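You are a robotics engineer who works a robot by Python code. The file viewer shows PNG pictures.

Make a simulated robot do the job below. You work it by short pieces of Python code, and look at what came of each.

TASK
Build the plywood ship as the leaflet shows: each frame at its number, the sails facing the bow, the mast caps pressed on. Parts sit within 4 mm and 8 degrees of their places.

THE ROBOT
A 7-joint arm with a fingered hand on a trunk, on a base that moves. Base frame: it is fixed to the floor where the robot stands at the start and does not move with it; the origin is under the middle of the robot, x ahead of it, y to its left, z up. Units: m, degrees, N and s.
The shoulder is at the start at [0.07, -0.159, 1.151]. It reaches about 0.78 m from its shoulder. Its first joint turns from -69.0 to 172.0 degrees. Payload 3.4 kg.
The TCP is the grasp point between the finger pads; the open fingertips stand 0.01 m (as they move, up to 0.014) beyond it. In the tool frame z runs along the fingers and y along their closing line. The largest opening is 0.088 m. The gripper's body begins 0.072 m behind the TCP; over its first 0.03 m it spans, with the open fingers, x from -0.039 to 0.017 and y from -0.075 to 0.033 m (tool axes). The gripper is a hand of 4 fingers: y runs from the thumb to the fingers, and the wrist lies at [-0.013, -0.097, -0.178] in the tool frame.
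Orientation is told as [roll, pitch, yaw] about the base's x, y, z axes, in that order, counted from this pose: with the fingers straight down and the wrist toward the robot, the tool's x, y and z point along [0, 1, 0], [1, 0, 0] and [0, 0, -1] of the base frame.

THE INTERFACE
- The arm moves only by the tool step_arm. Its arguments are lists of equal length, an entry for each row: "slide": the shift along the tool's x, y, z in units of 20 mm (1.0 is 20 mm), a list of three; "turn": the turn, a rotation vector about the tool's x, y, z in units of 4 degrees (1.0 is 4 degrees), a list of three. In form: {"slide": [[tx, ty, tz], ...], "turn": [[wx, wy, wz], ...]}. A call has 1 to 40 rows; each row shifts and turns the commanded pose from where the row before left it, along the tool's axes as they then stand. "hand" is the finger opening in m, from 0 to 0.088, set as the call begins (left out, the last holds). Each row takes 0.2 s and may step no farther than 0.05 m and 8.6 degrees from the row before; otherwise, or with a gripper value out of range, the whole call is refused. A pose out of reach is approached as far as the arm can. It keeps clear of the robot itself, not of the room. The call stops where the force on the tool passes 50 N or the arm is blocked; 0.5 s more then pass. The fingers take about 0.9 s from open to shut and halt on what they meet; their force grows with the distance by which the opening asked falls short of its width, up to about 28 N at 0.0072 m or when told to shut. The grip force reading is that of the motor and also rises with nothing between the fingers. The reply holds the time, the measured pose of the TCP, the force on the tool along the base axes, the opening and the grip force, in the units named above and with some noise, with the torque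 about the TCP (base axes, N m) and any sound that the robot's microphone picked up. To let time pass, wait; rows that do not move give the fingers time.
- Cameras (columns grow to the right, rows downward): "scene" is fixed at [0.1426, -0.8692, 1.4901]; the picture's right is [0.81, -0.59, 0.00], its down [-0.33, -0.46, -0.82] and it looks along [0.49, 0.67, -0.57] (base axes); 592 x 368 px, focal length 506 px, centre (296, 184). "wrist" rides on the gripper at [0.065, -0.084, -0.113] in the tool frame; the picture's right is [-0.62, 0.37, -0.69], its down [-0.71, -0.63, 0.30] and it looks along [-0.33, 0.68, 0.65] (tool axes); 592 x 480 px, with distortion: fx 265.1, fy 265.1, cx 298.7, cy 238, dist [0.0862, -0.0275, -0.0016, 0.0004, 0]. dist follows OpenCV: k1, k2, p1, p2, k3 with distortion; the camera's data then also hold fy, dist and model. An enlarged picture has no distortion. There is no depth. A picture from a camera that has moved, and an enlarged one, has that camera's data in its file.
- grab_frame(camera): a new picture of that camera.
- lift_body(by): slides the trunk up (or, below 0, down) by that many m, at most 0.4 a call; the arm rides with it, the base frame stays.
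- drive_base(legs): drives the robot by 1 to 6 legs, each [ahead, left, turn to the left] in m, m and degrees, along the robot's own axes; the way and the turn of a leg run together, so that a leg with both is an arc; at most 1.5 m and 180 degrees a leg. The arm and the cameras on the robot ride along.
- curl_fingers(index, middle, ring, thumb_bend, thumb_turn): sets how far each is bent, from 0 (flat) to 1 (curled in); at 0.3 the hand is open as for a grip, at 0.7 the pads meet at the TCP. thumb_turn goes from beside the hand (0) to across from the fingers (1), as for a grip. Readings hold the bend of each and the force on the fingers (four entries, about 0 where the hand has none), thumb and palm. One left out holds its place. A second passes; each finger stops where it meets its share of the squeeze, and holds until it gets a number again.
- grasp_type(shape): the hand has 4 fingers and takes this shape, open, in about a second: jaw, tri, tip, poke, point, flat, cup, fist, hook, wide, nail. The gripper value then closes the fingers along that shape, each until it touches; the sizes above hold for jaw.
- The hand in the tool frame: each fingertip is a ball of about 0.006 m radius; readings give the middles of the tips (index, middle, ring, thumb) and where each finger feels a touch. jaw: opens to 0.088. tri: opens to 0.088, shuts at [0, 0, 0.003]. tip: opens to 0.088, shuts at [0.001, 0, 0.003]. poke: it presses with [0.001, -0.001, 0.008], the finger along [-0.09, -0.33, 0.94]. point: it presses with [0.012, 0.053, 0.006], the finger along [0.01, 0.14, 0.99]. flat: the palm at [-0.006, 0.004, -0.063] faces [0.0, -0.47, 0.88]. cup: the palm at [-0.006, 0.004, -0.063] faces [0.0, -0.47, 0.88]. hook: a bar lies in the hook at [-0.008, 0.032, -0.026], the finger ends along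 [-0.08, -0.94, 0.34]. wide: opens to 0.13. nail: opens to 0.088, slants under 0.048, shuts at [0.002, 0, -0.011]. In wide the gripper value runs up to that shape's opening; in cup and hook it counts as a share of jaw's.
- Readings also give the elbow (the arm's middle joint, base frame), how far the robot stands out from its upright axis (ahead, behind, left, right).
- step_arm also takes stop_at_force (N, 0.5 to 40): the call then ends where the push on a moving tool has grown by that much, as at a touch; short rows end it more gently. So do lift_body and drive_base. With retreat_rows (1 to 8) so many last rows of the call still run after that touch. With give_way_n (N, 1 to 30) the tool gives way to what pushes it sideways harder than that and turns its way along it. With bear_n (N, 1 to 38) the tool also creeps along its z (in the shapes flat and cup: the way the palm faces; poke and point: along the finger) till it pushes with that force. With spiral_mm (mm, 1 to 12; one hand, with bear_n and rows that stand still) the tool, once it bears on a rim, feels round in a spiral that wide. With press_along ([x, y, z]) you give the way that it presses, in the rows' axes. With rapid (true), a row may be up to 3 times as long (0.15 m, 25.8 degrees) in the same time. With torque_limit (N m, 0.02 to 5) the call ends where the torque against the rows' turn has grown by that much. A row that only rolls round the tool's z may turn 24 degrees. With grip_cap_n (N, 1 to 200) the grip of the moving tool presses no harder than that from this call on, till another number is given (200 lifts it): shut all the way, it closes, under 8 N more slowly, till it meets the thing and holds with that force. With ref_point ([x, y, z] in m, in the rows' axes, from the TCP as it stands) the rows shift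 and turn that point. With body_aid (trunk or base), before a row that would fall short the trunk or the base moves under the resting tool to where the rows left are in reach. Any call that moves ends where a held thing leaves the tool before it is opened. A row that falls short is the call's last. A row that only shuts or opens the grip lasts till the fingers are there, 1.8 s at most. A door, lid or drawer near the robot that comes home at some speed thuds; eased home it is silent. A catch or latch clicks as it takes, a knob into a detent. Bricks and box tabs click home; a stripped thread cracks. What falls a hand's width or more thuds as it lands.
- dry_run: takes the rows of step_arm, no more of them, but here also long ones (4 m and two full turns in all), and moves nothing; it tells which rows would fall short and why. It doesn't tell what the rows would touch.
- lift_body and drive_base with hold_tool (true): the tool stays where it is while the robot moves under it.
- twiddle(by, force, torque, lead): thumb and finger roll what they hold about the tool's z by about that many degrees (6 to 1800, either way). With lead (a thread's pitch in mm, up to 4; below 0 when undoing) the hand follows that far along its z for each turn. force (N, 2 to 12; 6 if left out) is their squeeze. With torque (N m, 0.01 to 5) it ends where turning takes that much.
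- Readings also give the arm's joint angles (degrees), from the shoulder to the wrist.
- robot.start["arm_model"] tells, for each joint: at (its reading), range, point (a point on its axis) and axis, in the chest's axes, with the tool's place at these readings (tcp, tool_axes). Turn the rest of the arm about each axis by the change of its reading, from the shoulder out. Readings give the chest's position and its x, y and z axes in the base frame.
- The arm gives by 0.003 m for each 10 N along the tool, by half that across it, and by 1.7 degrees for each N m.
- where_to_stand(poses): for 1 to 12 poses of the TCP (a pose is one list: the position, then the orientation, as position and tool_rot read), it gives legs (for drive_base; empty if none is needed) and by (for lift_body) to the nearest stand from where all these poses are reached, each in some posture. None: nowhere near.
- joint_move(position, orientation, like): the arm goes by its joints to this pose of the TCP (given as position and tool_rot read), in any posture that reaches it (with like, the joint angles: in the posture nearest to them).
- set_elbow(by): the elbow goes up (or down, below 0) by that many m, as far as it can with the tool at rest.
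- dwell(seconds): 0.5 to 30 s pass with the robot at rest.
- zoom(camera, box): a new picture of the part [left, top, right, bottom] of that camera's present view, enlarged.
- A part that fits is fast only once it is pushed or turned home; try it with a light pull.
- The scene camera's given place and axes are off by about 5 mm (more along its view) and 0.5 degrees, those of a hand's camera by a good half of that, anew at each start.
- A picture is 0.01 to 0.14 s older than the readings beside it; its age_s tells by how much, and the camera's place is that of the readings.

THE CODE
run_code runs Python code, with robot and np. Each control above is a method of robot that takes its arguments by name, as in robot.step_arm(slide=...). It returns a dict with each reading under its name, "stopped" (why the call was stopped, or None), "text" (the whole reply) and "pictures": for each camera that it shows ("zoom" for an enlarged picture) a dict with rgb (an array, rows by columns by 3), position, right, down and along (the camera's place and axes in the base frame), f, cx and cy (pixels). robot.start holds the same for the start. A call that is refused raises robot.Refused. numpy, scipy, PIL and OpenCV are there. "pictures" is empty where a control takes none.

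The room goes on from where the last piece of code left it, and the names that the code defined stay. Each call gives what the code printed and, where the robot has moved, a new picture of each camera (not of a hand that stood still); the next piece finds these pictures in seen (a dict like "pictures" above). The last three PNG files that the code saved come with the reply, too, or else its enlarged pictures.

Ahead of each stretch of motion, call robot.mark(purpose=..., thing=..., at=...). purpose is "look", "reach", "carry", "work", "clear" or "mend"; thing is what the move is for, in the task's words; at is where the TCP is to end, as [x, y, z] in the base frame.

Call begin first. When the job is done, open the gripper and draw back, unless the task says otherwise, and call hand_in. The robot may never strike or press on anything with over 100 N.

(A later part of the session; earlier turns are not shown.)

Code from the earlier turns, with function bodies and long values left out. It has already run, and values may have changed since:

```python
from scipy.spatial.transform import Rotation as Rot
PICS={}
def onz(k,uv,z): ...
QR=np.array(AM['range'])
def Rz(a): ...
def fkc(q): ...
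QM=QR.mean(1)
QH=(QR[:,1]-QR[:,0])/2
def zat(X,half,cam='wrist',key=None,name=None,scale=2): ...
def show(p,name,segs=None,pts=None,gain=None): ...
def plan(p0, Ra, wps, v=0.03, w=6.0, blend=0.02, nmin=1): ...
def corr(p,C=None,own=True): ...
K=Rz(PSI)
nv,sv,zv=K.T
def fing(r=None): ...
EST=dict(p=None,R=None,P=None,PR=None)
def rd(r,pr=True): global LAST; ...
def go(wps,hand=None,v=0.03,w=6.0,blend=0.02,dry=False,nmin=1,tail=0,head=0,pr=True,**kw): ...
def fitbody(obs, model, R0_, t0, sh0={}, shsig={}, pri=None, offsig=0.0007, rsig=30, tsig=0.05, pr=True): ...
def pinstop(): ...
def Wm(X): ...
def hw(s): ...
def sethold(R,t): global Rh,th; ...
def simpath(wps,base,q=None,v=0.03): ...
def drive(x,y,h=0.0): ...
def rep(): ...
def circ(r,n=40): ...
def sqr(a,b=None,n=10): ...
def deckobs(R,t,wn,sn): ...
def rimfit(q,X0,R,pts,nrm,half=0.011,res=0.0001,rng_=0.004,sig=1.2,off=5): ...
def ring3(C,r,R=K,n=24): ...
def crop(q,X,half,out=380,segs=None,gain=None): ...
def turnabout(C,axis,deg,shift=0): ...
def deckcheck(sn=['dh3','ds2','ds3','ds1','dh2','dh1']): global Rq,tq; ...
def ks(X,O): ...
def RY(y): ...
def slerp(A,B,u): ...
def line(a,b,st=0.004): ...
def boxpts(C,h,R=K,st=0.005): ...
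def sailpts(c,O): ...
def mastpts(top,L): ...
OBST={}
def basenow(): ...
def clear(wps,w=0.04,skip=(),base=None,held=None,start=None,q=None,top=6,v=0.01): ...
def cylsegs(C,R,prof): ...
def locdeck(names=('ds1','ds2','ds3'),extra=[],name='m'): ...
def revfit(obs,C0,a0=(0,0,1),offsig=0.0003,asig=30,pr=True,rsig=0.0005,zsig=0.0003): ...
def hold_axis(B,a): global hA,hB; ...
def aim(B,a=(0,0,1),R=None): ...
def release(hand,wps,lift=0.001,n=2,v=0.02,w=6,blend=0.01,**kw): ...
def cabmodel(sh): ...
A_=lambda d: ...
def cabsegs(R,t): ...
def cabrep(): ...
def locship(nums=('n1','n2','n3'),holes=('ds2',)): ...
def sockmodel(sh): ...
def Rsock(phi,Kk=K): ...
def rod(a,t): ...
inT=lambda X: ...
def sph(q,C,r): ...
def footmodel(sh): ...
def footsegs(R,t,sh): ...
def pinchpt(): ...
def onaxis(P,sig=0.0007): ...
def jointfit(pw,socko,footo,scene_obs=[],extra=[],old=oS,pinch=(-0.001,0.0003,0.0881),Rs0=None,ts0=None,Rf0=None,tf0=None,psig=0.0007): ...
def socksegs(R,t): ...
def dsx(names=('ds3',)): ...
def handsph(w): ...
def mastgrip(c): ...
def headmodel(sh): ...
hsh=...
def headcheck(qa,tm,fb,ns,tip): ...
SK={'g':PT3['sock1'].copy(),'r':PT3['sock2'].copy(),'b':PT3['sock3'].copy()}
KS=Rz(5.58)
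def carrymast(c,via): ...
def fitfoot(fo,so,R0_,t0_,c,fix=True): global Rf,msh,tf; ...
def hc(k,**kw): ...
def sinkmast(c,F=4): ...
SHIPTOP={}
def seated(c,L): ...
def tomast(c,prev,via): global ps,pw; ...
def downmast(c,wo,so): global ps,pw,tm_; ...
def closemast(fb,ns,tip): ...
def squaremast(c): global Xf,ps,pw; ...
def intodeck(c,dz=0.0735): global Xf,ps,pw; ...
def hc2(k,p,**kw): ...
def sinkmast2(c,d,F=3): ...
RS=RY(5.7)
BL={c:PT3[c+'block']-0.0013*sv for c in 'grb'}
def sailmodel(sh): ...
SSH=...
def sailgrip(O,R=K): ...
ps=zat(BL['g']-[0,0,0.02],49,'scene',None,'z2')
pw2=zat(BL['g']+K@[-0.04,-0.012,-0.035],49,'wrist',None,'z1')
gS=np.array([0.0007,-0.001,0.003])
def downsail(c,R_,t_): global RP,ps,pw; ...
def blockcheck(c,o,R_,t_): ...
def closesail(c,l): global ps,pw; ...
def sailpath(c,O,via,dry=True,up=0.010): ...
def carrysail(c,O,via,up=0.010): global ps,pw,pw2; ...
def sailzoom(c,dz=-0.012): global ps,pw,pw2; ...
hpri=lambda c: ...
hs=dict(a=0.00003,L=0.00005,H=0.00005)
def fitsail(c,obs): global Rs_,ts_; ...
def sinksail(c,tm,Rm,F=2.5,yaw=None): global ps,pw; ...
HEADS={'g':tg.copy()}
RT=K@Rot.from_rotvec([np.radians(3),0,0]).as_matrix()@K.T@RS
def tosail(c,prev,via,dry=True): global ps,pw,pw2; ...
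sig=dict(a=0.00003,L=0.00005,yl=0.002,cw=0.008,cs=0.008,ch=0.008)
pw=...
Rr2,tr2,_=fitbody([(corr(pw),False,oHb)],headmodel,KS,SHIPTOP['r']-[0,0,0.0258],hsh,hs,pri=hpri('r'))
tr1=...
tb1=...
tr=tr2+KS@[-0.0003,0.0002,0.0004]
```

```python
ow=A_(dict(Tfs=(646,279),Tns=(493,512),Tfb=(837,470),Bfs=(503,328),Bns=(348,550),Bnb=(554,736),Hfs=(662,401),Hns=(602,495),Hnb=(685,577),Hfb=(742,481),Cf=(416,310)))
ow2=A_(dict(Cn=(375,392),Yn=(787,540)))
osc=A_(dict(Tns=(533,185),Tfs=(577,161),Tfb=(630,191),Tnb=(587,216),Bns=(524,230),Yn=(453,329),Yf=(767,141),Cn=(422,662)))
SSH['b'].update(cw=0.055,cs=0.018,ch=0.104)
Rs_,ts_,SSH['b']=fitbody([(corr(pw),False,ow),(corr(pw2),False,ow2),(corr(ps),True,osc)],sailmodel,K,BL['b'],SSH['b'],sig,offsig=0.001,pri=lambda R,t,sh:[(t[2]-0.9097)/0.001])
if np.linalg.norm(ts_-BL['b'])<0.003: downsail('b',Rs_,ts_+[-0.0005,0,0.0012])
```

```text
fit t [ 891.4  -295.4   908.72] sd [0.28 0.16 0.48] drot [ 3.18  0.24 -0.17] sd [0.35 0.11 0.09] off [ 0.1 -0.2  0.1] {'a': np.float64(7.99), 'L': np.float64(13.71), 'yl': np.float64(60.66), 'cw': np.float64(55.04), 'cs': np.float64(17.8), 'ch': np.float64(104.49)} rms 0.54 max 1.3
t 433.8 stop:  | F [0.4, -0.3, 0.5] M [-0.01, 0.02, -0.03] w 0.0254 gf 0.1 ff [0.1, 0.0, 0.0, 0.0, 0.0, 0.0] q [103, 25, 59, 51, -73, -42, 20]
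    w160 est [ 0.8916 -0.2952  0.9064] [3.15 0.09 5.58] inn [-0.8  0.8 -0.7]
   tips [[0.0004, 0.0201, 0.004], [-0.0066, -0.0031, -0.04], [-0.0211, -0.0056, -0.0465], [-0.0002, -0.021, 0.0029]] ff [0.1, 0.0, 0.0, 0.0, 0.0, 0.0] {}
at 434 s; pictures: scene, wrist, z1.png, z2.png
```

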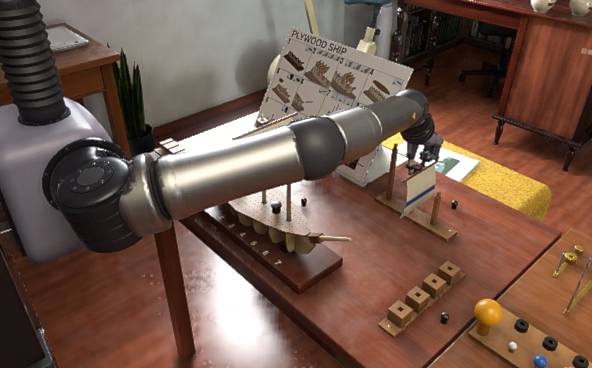

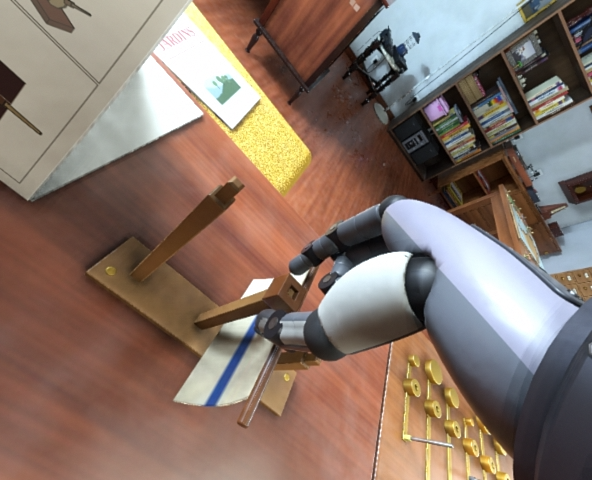

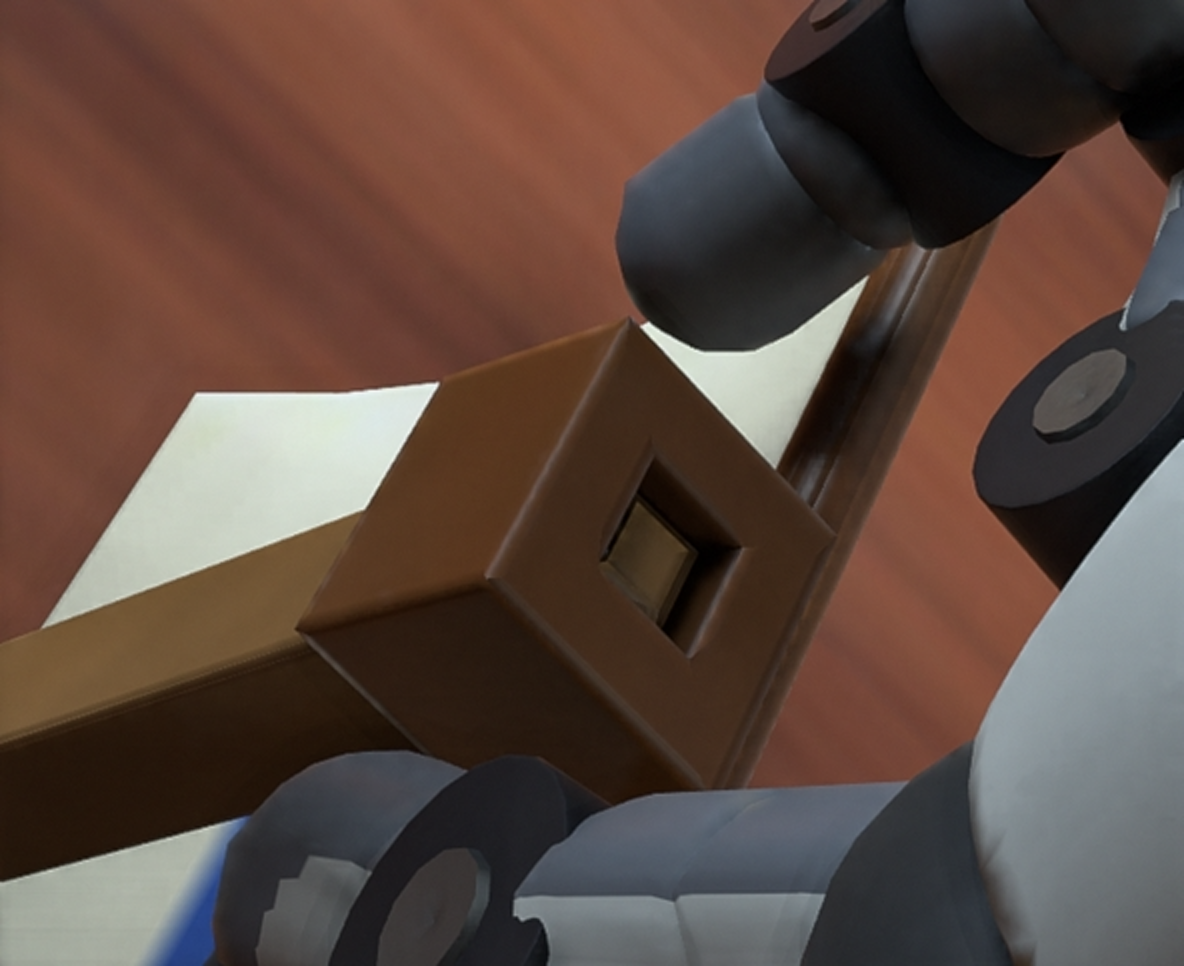

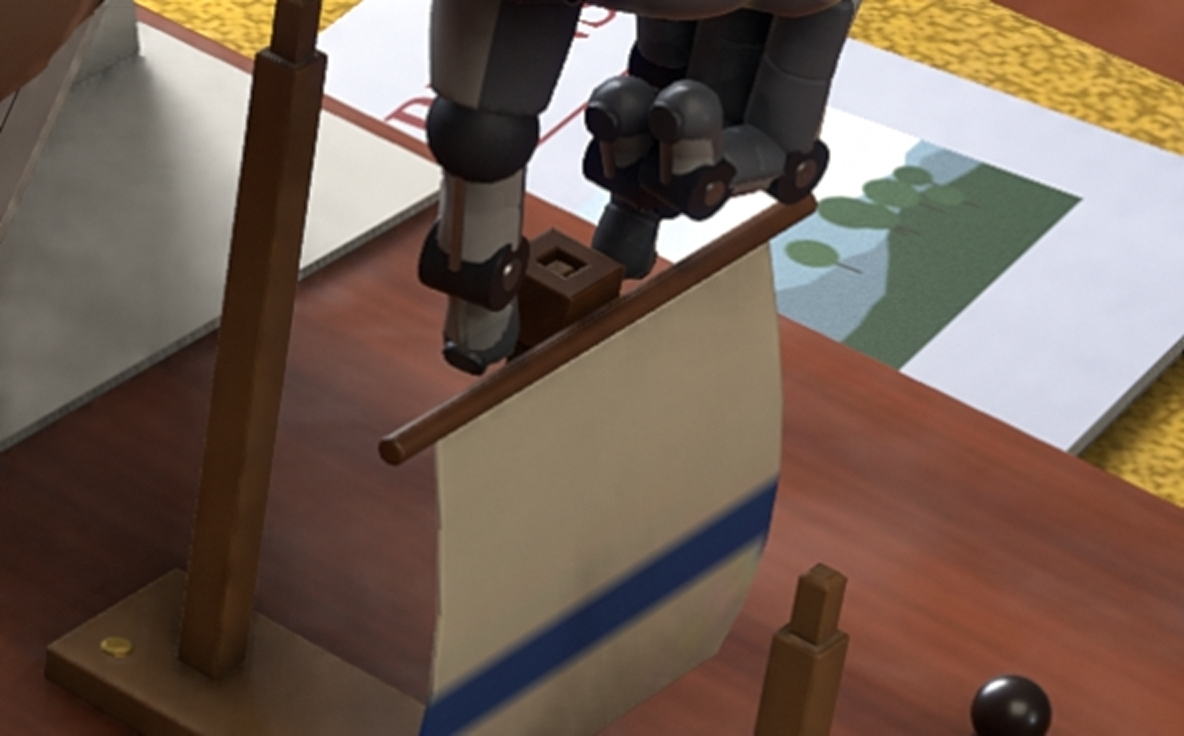

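```python
l=blockcheck('b',dict(Tfs=(629,316),Tns=(487,577),Tfb=(837,537),Bfs=(441,381),Bns=(295,629),Hfs=(653,456),Hns=(599,563),Hnb=(689,659),Hfb=(742,547),Cf=(195,393)),Rs_,ts_)
if np.linalg.norm(l-gS)<0.0045:
    d=EST['R']@((l-gS)*0.8); go([(EST['p']+d,None)],hand=0.0,grip_cap_n=7,tail=3); fing(); pinstop(); pw=zat(Wm(gS),49,'wrist',None,'z1')
    via=[(0.876,-0.301,0.96),(0.815,-0.30,1.025),(0.74,-0.25,1.06),(0.68,-0.244,1.065)]
    p0=EST['p'].copy(); R=EST['R'].copy(); H=(sailpts('b',ts_)-p0)@R; ph=SHIPTOP['b']+[0,0,0.0205]
    wps=[(np.array(v_),RS) for v_ in via]+[(ph+0.035*nv-0.006*sv+[0,0,0.008],RS),(ph,RS),(ph-[0,0,0.04],RS)]
    clear(wps,0.016,held=H[::3],skip=['table','bsail'],top=9,start=(p0+[0,0,0.028],R))
    go([(p0+[0,0,0.028],R)]+wps,v=0.026,dry=True)
```

```text
fit t [ 890.56 -296.67  909.77] sd [0.34 0.2  0.45] drot [-0.07  0.04  0.32] sd [0.15 0.1  0.21] off [-0. -0. -0.] {'a': np.float64(7.98), 'L': np.float64(13.72)} rms 0.7 max 1.8
block pinch pt in tool [-0.87 -1.17  2.79]
t 435.2 stop:  | F [0.1, 0.4, -0.6] M [-0.01, 0.03, -0.04] w 0.01 gf 7.0 ff [7.6, 0.0, 0.0, 0.0, 7.5, 0.0] q [103, 25, 59, 51, -73, -42, 20]
   extra {'mean force': [-0.15, 0.25, 0.07], 'touch': [[-0.0002, 0.0069, 0.0029], None, None, [-0.0004, -0.0088, 0.0031]]}
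    w161 est [ 0.8914 -0.2963  0.9066] [3.13 0.11 5.55] inn [-0.6  0.8  0.2]
   tips [[0.0005, 0.0105, 0.004], [-0.0076, -0.0036, -0.0441], [-0.021, -0.0056, -0.0505], [-0.0001, -0.0127, 0.0027]] ff [7.6, 0.0, 0.0, 0.0, 7.5, 0.0] {'touch': [[-0.0002, 0.0069, 0.0029], None, None, [-0.0004, -0.0088, 0.0031]]}
ik err 0.0 margin 6 q [128.  64.  75. 138. -99. -77.  69.] | shipb 1 (held 0.98), bpost 14 (held 0.00), gpost 36 (held 0.05), hull 38 (held 0.98), rsail 43 (held 0.98), capstan 50 (held 0.98), rpost 54 (held 0.00), shipr 59 (held 0.89), bowsprit 75 (held 0.98)
19 every row is in reach
at 435 s; pictures: scene, wrist, z1.png
```

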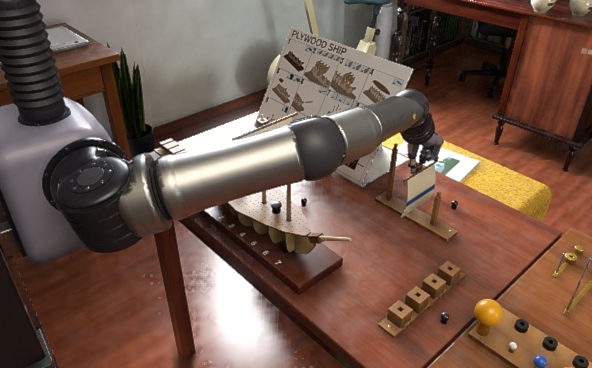

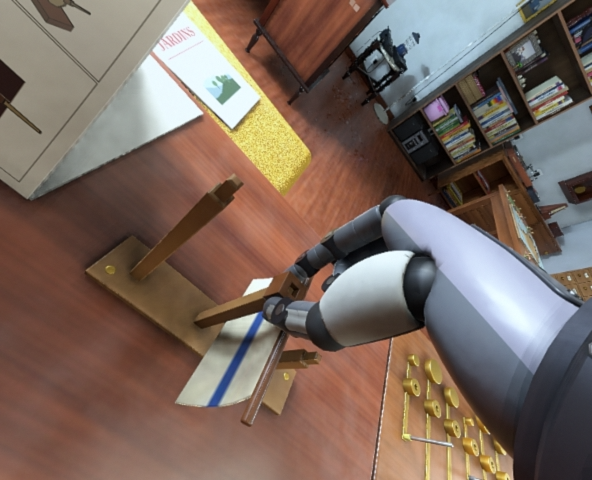

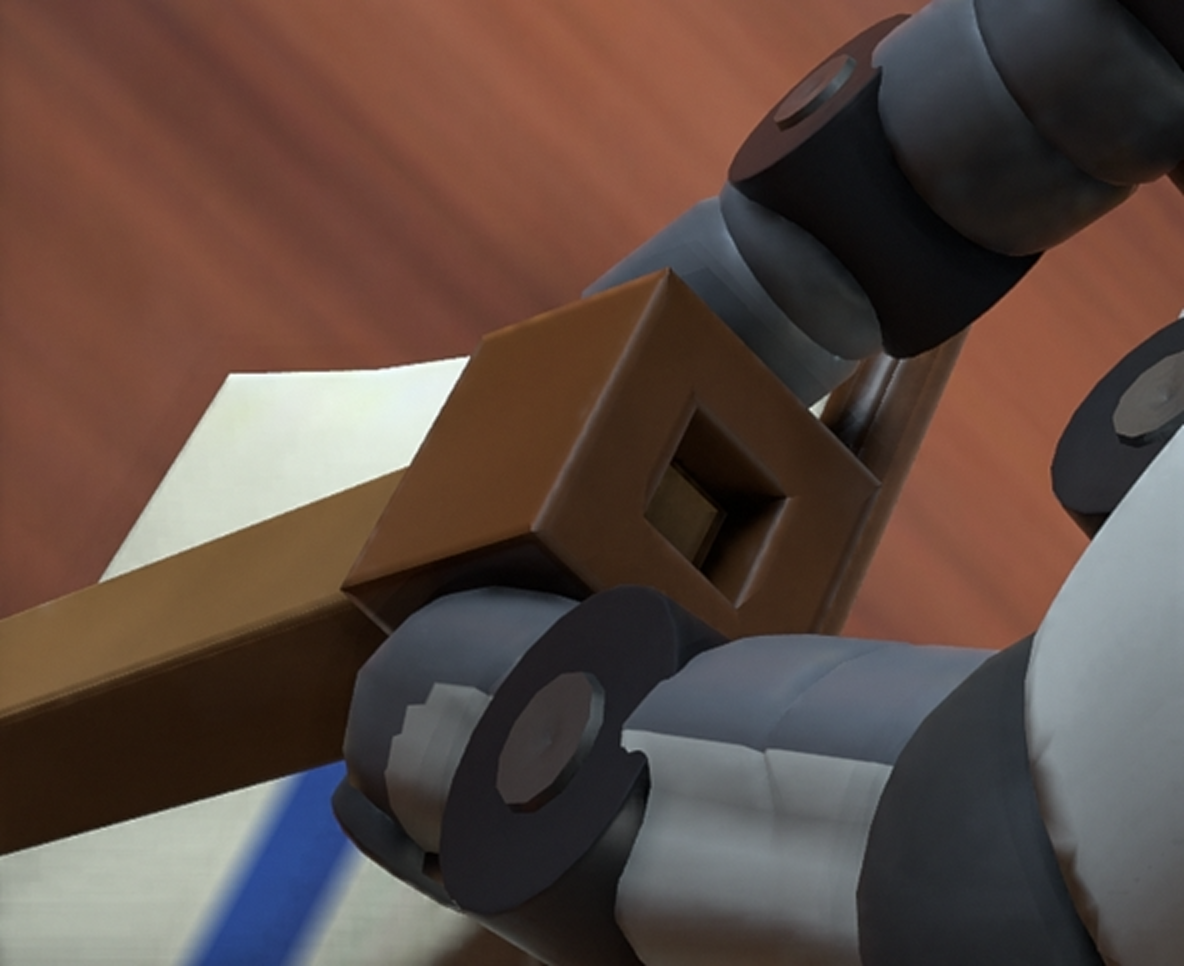

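```python
carrysail('b',ts_,via)
```

```text
t 437.1 stop:  | F [0.2, -0.1, -0.3] M [-0.03, 0.01, 0.03] w 0.0093 gf 6.7 ff [7.3, 0.0, 0.0, 0.1, 7.3, 0.0] q [105, 25, 59, 51, -72, -44, 19]
   extra {'touch': [[0.0, 0.0074, 0.003], None, None, [0.0008, -0.009, 0.0033]]}
    w162 est [ 0.8915 -0.2962  0.9263] [3.12 0.15 5.51] inn [ 0.3  0.2 -0.9]
t 441.8 stop:  | F [-0.1, 0.7, 0.6] M [-0.01, 0.02, 0.0] w 0.0083 gf 6.8 ff [7.2, 0.0, 0.1, 0.0, 7.3, 0.1] q [154, 58, 56, 134, -86, -69, 65]
   extra {'touch': [[0.0015, 0.0087, 0.0041], None, None, [0.0007, -0.0083, 0.0033]]}
    w163 est [ 0.5877 -0.2486  1.0553] [-0.01  0.    5.95] inn [-0.5 -2.1 -2.4]
   tips [[0.0012, 0.0108, 0.0048], [-0.0071, -0.0022, -0.0489], [-0.021, -0.0023, -0.0544], [0.001, -0.0116, 0.0022]] ff [7.2, 0.0, 0.1, 0.0, 7.3, 0.1] {'touch': [[0.0015, 0.0087, 0.0041], None, None, [0.0007, -0.0083, 0.0033]]}
[0.3428, -0.5235, 1.2328] [0.188, -0.1392, 1.0904]
at 442 s; pictures: scene, wrist, z1.png, z2.png, z3.png
```

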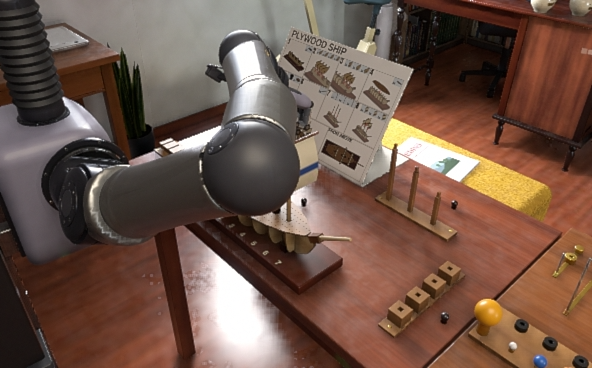

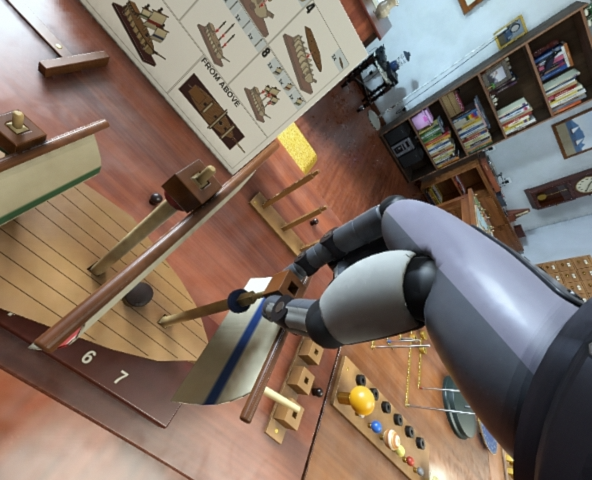

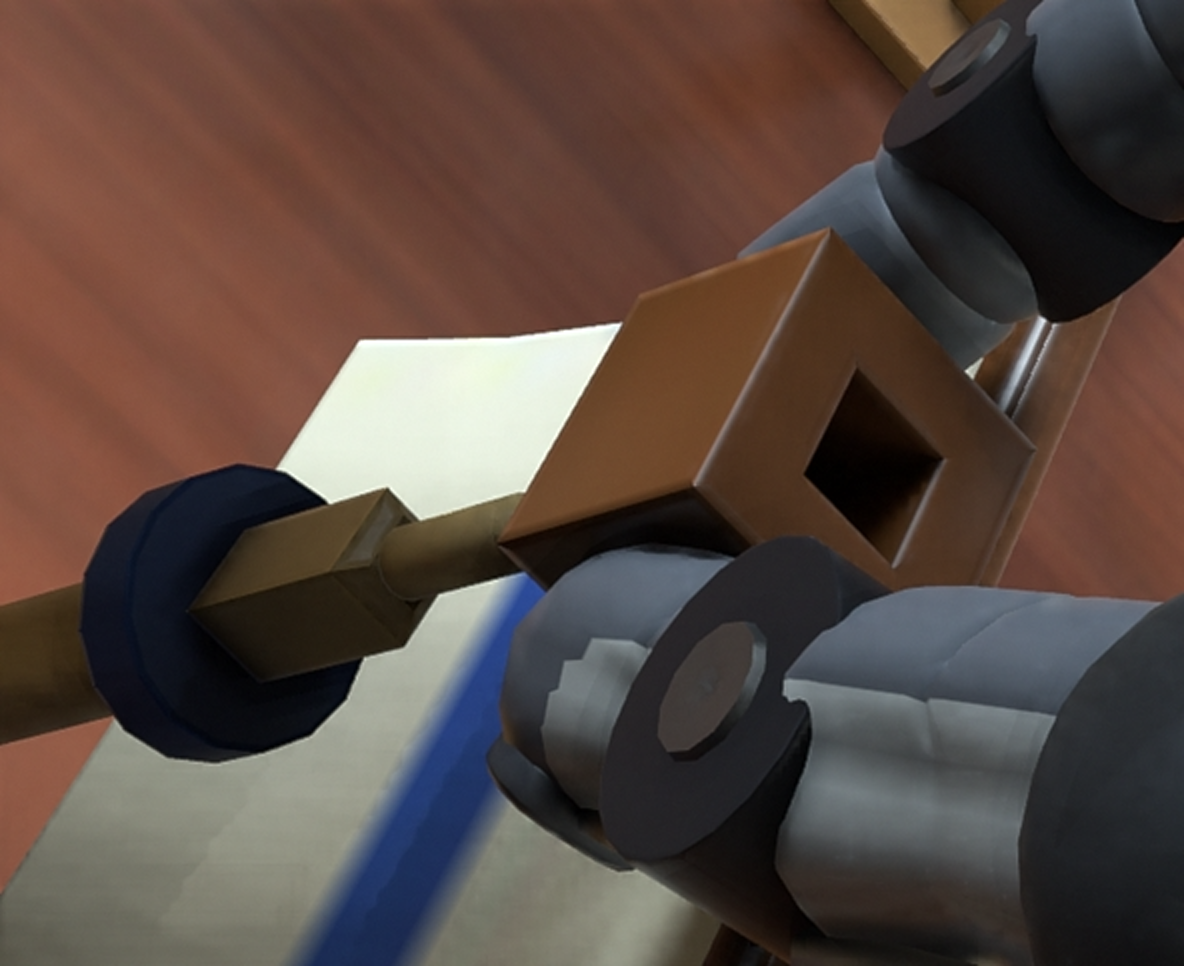

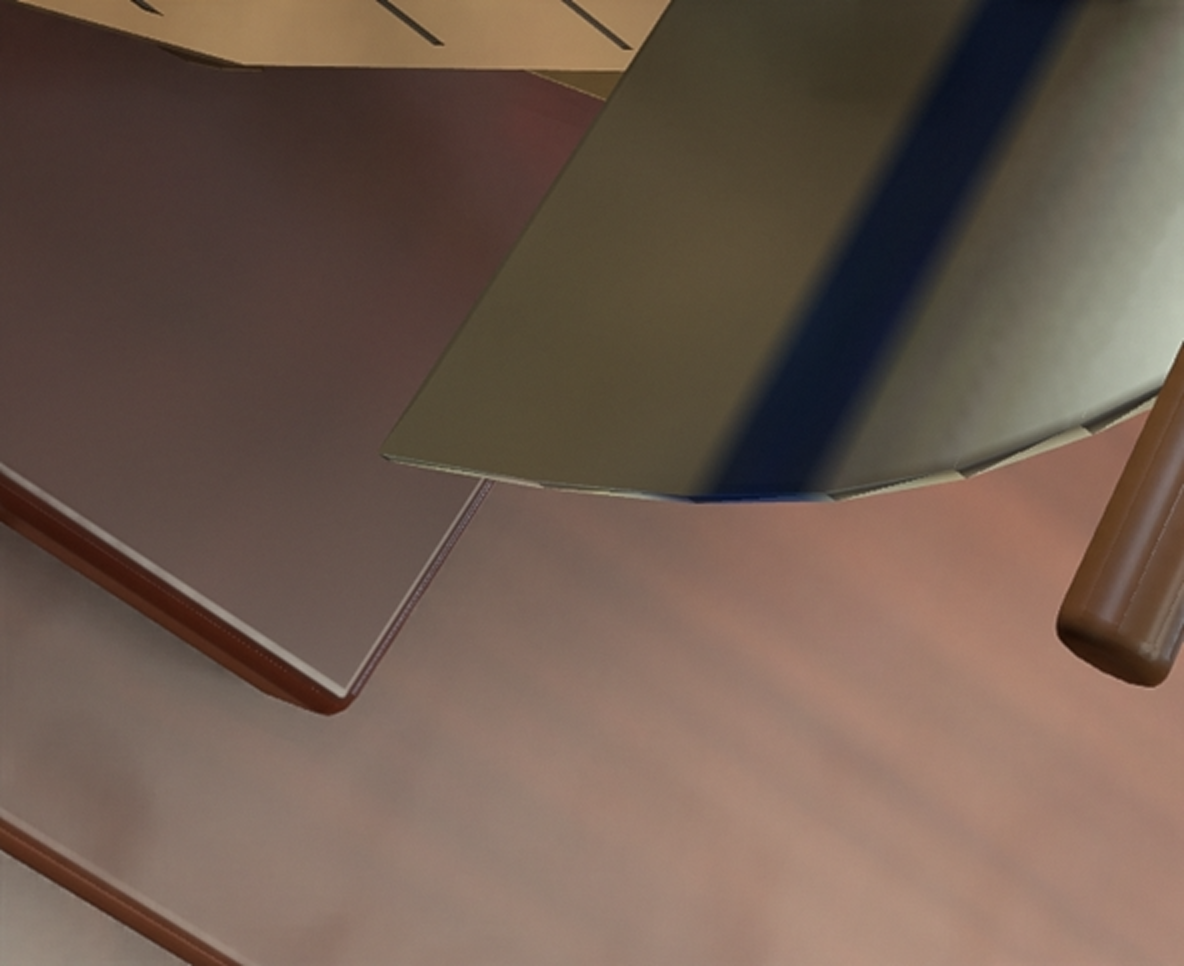

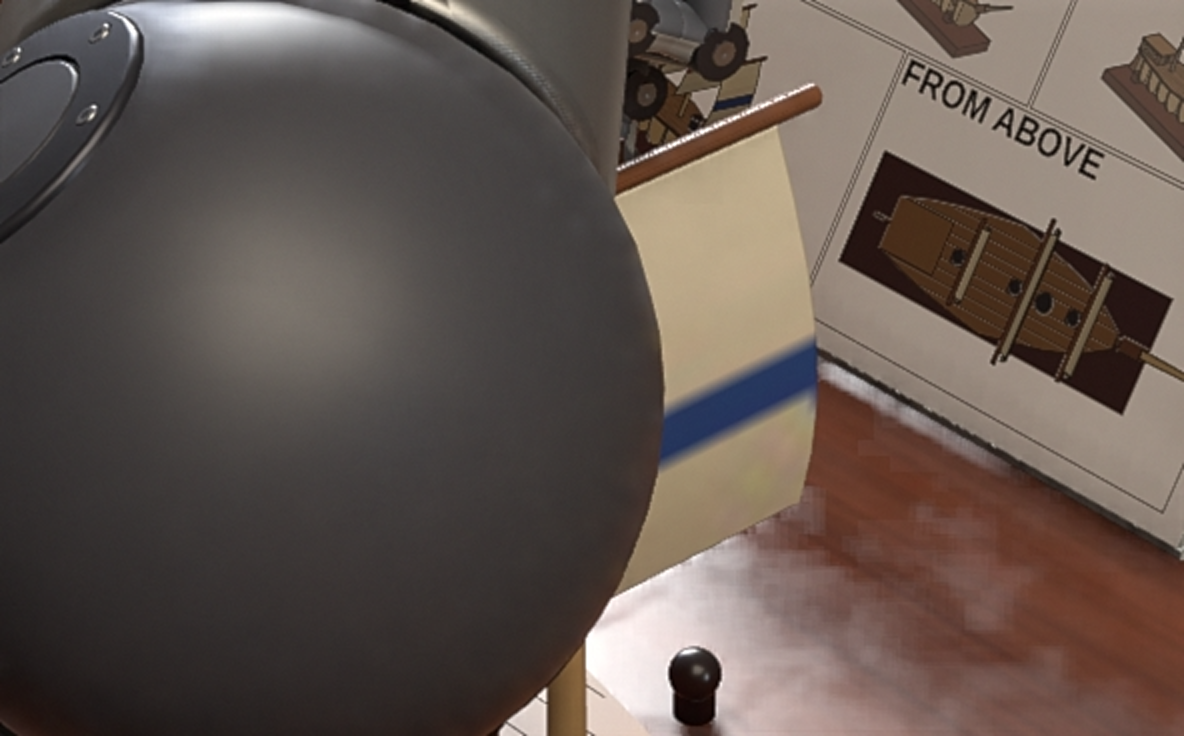

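```python
ow=A_(dict(Tfs=(831,228),Tns=(693,487),Tfb=(1036,450),Bfs=(639,296),Bns=(498,542),Hfs=(858,366),Hns=(804,474),Hnb=(893,568),Hfb=(945,459),Cf=(359,340)))
ow2=A_(dict(Cn=(381,456),Yn=(1112,655)))
osc=A_(dict(Yf=(817,94),Cf=(800,502)))
fitsail('b',[(corr(pw),False,ow),(corr(pw2),False,ow2),(corr(ps),True,osc)])
oHb=A_(dict(Bns=(187,610),Bfs=(246,530),Bnb=(260,682),Tns=(331,570),Tfs=(388,487),Tnb=(404,646)))
Rb2,tb2,_=fitbody([(corr(pw),False,oHb)],headmodel,KS,SHIPTOP['b']-[0,0,0.0258],hsh,hs,pri=hpri('b')); print(ks(tb2,SK['b']),ks(tb2,HEADS['b']))
Bb=ts_+Rs_@[0,0,-0.0137]; print('block bottom vs tip',ks(Bb,tb2+Rb2@[0,0,0.0258]))
```

```text
fit t [ 588.03 -248.29 1059.38] sd [0.2  0.13 0.25] drot [0.39 1.3  0.72] sd [0.17 0.09 0.09] off [-0.2 -0.7 -1. ] {'a': np.float64(7.98), 'L': np.float64(13.71), 'cw': np.float64(55.07), 'cs': np.float64(17.92), 'ch': np.float64(104.58), 'yl': np.float64(60.69)} rms 0.56 max 1.0
in hand th [ 0.3  0.4 -4.1] rv [-126.91 -125.87   -0.79]
rot [0.52 1.26 0.84] pinch in block [-0.6  0.7 -7.6]
fit t [ 587.79 -246.4  1010.  ] sd [0.24 0.16 0.39] drot [ 0.09  0.13 -1.82] sd [0.31 0.32 0.93] off [-0.  0. -0.] {'a': np.float64(2.99), 'L': np.float64(13.66), 'H': np.float64(25.83)} rms 0.25 max 0.6
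[  1.    0.9 139.7] [1.  1.2 0.1]
block bottom vs tip [-0.3 -1.7  9.9]
at 442 s; pictures: none, as the robot has not moved
```

```python
zat(SHIPTOP['r']-[0,0,0.008],49,'wrist','w163_r'); zat(SHIPTOP['g']-[0,0,0.008],49,'wrist','w163_g')
tb=tb2+KS@[-0.0003,0.0002,0.0005]
sinksail('b',tb,KS@Rot.from_rotvec([0,0,np.radians(-1.7)]).as_matrix())
```

```text
t 445.7 stop: stopped in row 16: the force on the tool changed by as much as was asked; the commanded po | F [0.9, 1.0, 0.9] M [0.01, 0.02, -0.01] w 0.0083 gf 6.6 ff [7.4, 0.0, 0.1, 0.1, 7.6, 0.0] q [151, 57, 52, 138, -96, -66, 74]
   extra {'touch': [[0.0014, 0.0082, 0.0047], None, None, [0.0003, -0.0074, 0.0034]]}
    w164 est [ 0.5876 -0.2459  1.0195] [-0.54 -1.33  4.28] inn [0.9 1.7 0. ]
   tips [[0.0012, 0.0108, 0.0048], [-0.0071, -0.0022, -0.0489], [-0.021, -0.0023, -0.0544], [0.001, -0.0116, 0.0022]] ff [7.4, 0.0, 0.1, 0.1, 7.6, 0.0] {'touch': [[0.0014, 0.0082, 0.0047], None, None, [0.0003, -0.0074, 0.0034]]}
block bottom above collar -0.7
at 446 s; pictures: scene, wrist, z1.png, z2.png
```

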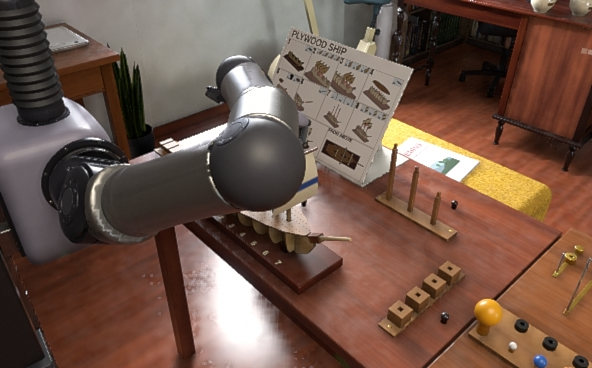

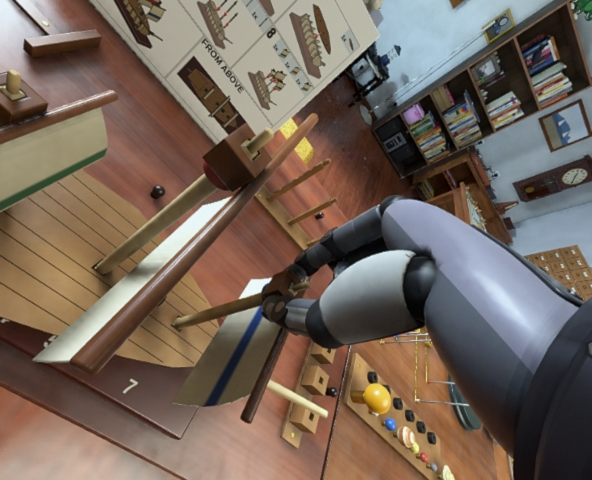

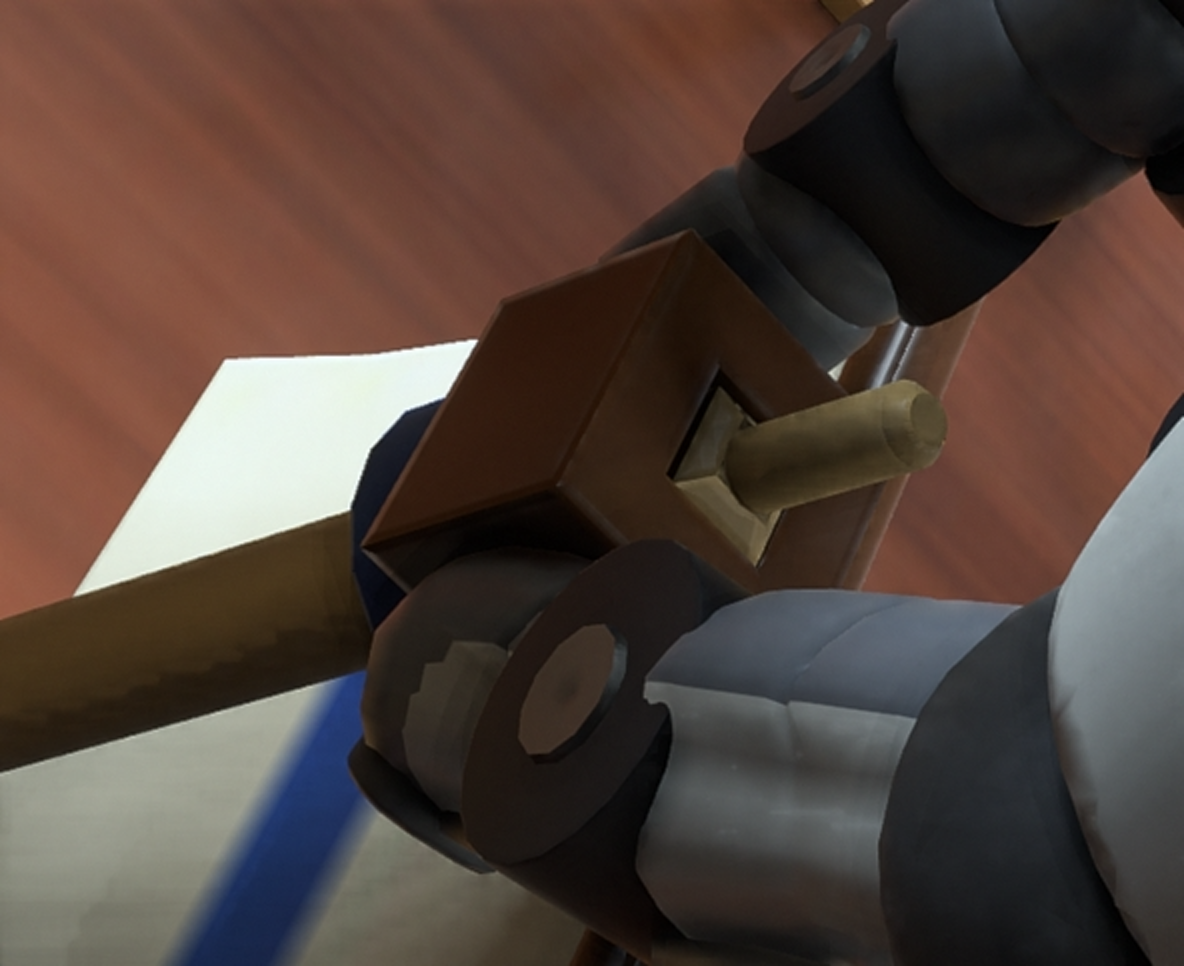

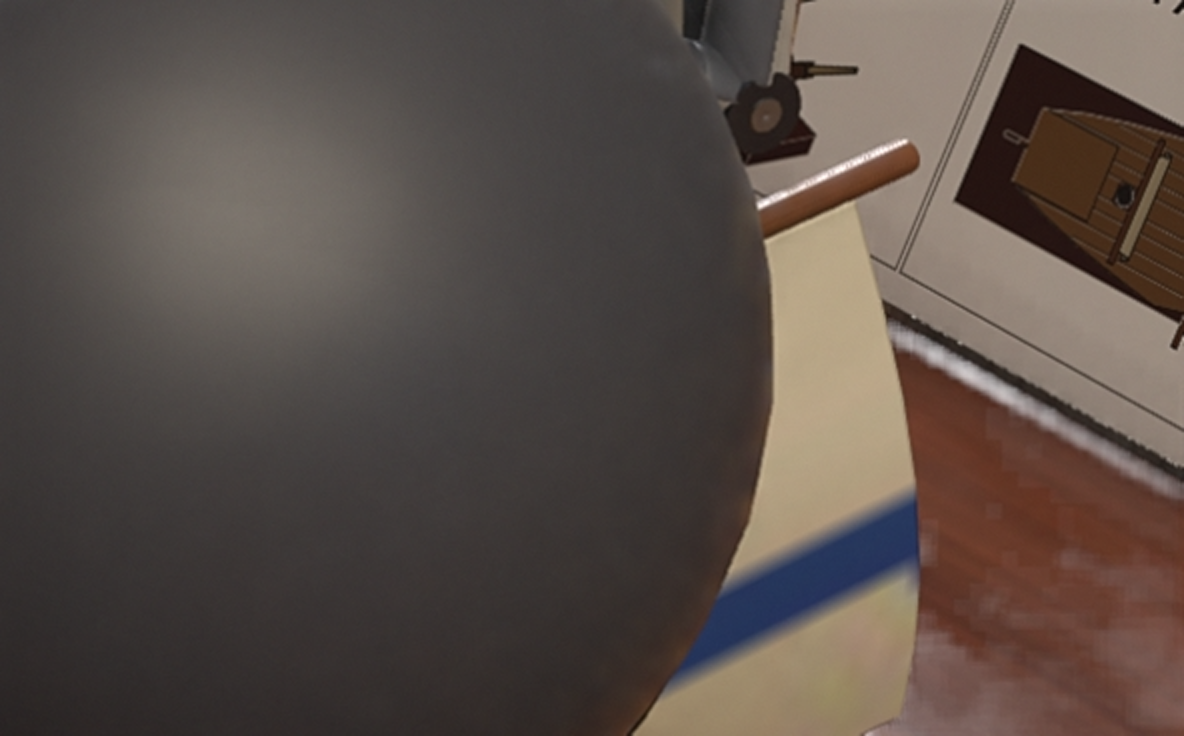

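```python
OBST['bsail']=sailpts('b',HEADS['b']+[0,0,0.0137])
sc=dict(robot.grab_frame(camera='scene')['pictures']['scene']); sc['scale']=2; sc['cam']='scene'; sc['stop']='scene'; qs=corr(sc)
for nm,uv,z in[('corner',(292,372),0.7803),('edge',(730,736),0.7803),('junc far',(1120,464),0.7803),('junc near',(890,736),0.7803),('leg foot',(372,712),0.0)]: print(nm,onz(qs,uv,z))
T_=OBST['table']; print(T_.min(0),T_.max(0)); print(OBST['leaf'].min(0),OBST['leaf'].max(0))
b=basenow(); c0=np.array([b[0],b[1],b[3]]); segs=[]
for z in(-0.15,0.1):
    P=[c0+[x,y,z] for x,y in((0.13,-0.1),(0.13,0.1),(-0.05,0.1),(-0.05,-0.1))]; segs+=[(P[i],P[(i+1)%4]) for i in range(4)]
x,Rx,P,A=fkc(np.array(LAST['joint angles'])); Pw=[c0+p for p in P]; segs+=[(Pw[i],Pw[i+1]) for i in range(6)]
print(np.array(Pw).round(3))
show(qs,'z1',segs)
for k in('w145_cap2','w_cap1g'): print(k in PICS)
show(PICS['w_cap1g'],'z2'); ps=zat(np.array([0.7081,-0.5469,0.79]),49,'scene','s_cap3','z3')
```

```text
corner [0.4521 0.1648 0.7803]
edge [ 0.5305 -0.5341  0.7803]
junc far [ 1.108  -0.5348  0.7803]
junc near [ 0.6348 -0.6111  0.7803]
leg foot [0.4969 0.2431 0.    ]
[ 0.47  -0.822  0.78 ] [0.7105 0.28   0.78  ]
[ 0.83 -0.14  0.78] [0.98 0.29 1.03]
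[[ 0.257 -0.231  1.091]
 [ 0.257 -0.297  1.091]
 [ 0.279 -0.368  1.131]
 [ 0.355 -0.519  1.232]
 [ 0.414 -0.441  1.231]
 [ 0.488 -0.26   1.196]
 [ 0.522 -0.258  1.153]]
True
True
at 446 s; pictures: z1.png, z2.png, z3.png
```

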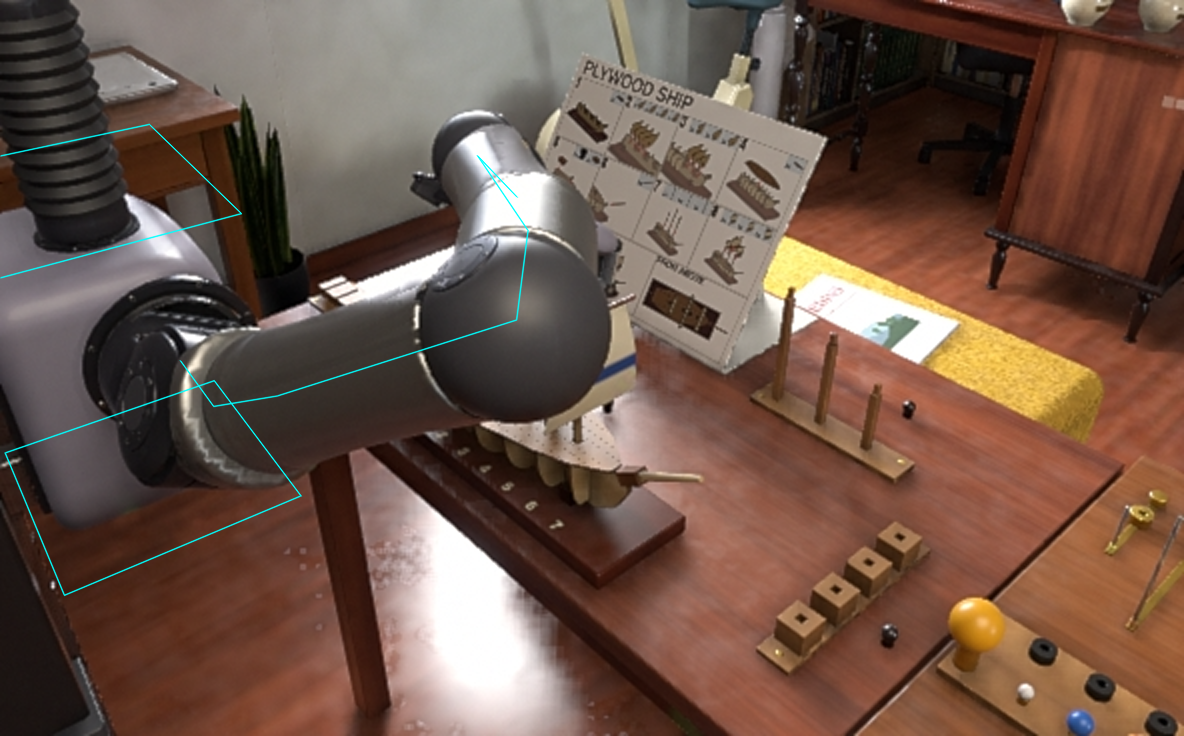

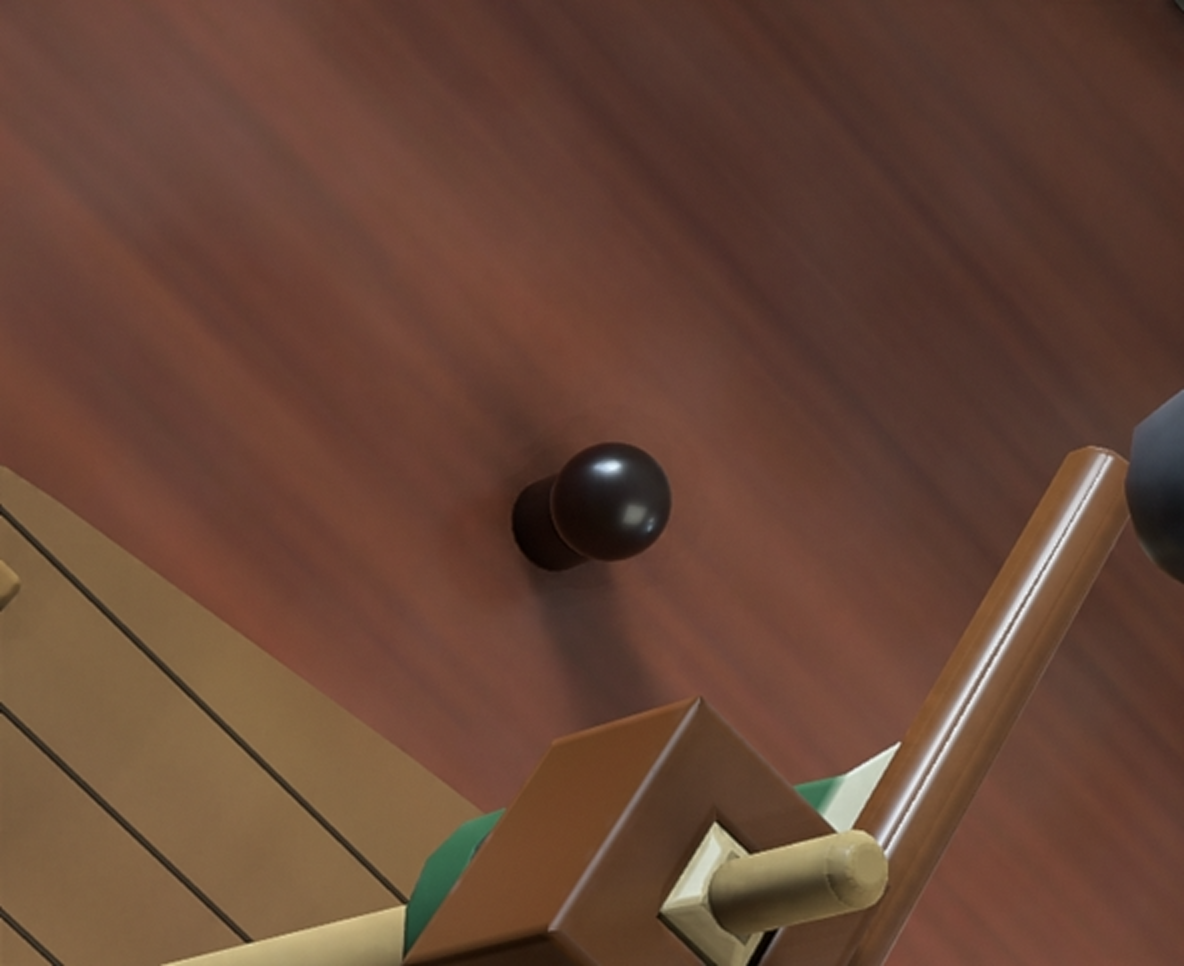

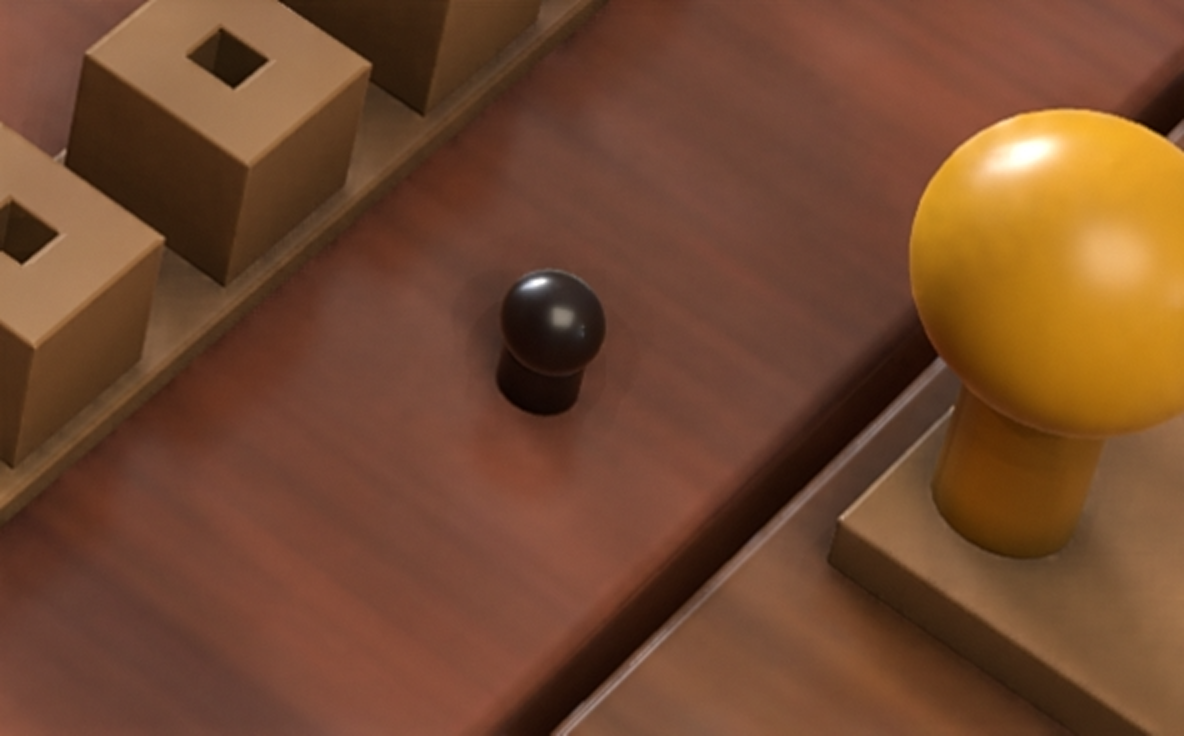

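```python
def ikt(pos,R,base,q,it=8,gl=0.05,pw_=9,gup=0.0):
    Rb=Rz(base[2]);c=np.array([base[0],base[1],base[3]]);p=Rb.T@(np.array(pos)-c);Rt=Rb.T@R; q=np.array(q,float)
    for k in range(it):
        x,Rx,P,A=fkc(q); e=np.r_[p-x,0.2*Rot.from_matrix(Rt@Rx.T).as_rotvec()]
        J=np.vstack([np.cross(A,x-P).T,0.2*A.T]); Jp=J.T@np.linalg.inv(J@J.T+1e-5*np.eye(6))
        u=(q-QM)/QH; Je=np.r_[np.cross(A[:3],P[3]-P[:3])[:,2],np.zeros(4)]
        g=(-u**pw_*gl+gup*Je)*(k<it-3); dq=Jp@e+(np.eye(7)-np.linalg.pinv(J)@J)@g
        m=np.abs(dq).max(); dq*=min(1,0.2/m); q=np.clip(q+np.degrees(dq),QR[:,0],QR[:,1])
    x,Rx,P,A=fkc(q); return q,np.linalg.norm(e),np.min(np.minimum(q-QR[:,0],QR[:,1]-q)),P@Rb.T+c
def track(p0,R0_,q,wps,base,**kw):
    for p,R in plan(p0,R0_,wps,0.03,6): q,e,m,P=ikt(p,R,base,q,**kw)
    return q,P[3]
b=(0.187,-0.14,-0.3,1.091)
cases=[((0.897,-0.357,0.894),RS,[100,28,56,42,-61,-41,4],[(0.755,-0.33,1.04),(0.68,-0.11,1.045),(0.572,-0.096,1.017)],RS,[153,19,57,128,-83,-53,96]),
((0.572,-0.096,1.016),RS,[154,18,57,128,-84,-52,94],[(0.665,-0.095,1.045),(0.77,-0.19,1.04),(0.885,-0.235,0.97)],RT,[112,19,54,53,-69,-46,26]),
((0.886,-0.234,0.956),RT,[110,18,54,53,-70,-45,26],[(0.805,-0.238,1.06),(0.68,-0.168,1.105),(0.581,-0.171,1.096)],RS,[155,40,62,126,-77,-68,74]),
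((0.891,-0.296,0.926),RT,[105,25,59,51,-72,-44,19],[(0.815,-0.30,1.025),(0.68,-0.244,1.065),(0.588,-0.248,1.055)],RS,[154,58,56,134,-86,-69,65])]
for kw in(dict(gl=0),dict(gl=0.05),dict(gl=0.05,gup=0.05),dict(gl=0.2,gup=0.2)):
    print(kw)
    for p0,R0_,q,vs,R1,qt in cases:
        q1,el=track(np.array(p0),R0_,q,[(np.array(v_),R1) for v_ in vs],b,**kw); print('  ',(q1-qt).round(0))
```

```text
{'gl': 0}
   [ 4. -2. -3. -0.  2.  4. -1.]
   [-1. -0.  1. -0. -1. -0. -0.]
   [ 7. -3. -7. -0.  5.  7. -3.]
   [ 3. -1. -5. -0.  0.  3.  1.]
{'gl': 0.05}
   [-3.  2.  3. -0. -2. -4. -0.]
   [-2.  1.  4. -0. -4. -2.  0.]
   [ 0.  0. -0. -0.  1.  1. -1.]
   [-3.  1.  1. -0. -1. -1.  1.]
{'gl': 0.05, 'gup': 0.05}
   [ 7. -4. -5. -0.  5.  7. -2.]
   [ 0. -1. -3. -0.  4.  1. -1.]
   [ 7. -3. -7. -0.  5.  6. -3.]
   [ 6. -3. -9. -0.  2.  5.  0.]
{'gl': 0.2, 'gup': 0.2}
   [ 3. -1. -2. -0.  1.  2. -1.]
   [  4.  -4. -13.  -0.  15.   5.  -4.]
   [ 1.  0. -0. -0.  1.  1. -1.]
   [ 2. -1. -4. -0.  0.  2.  1.]
at 446 s; pictures: none, as the robot has not moved
```

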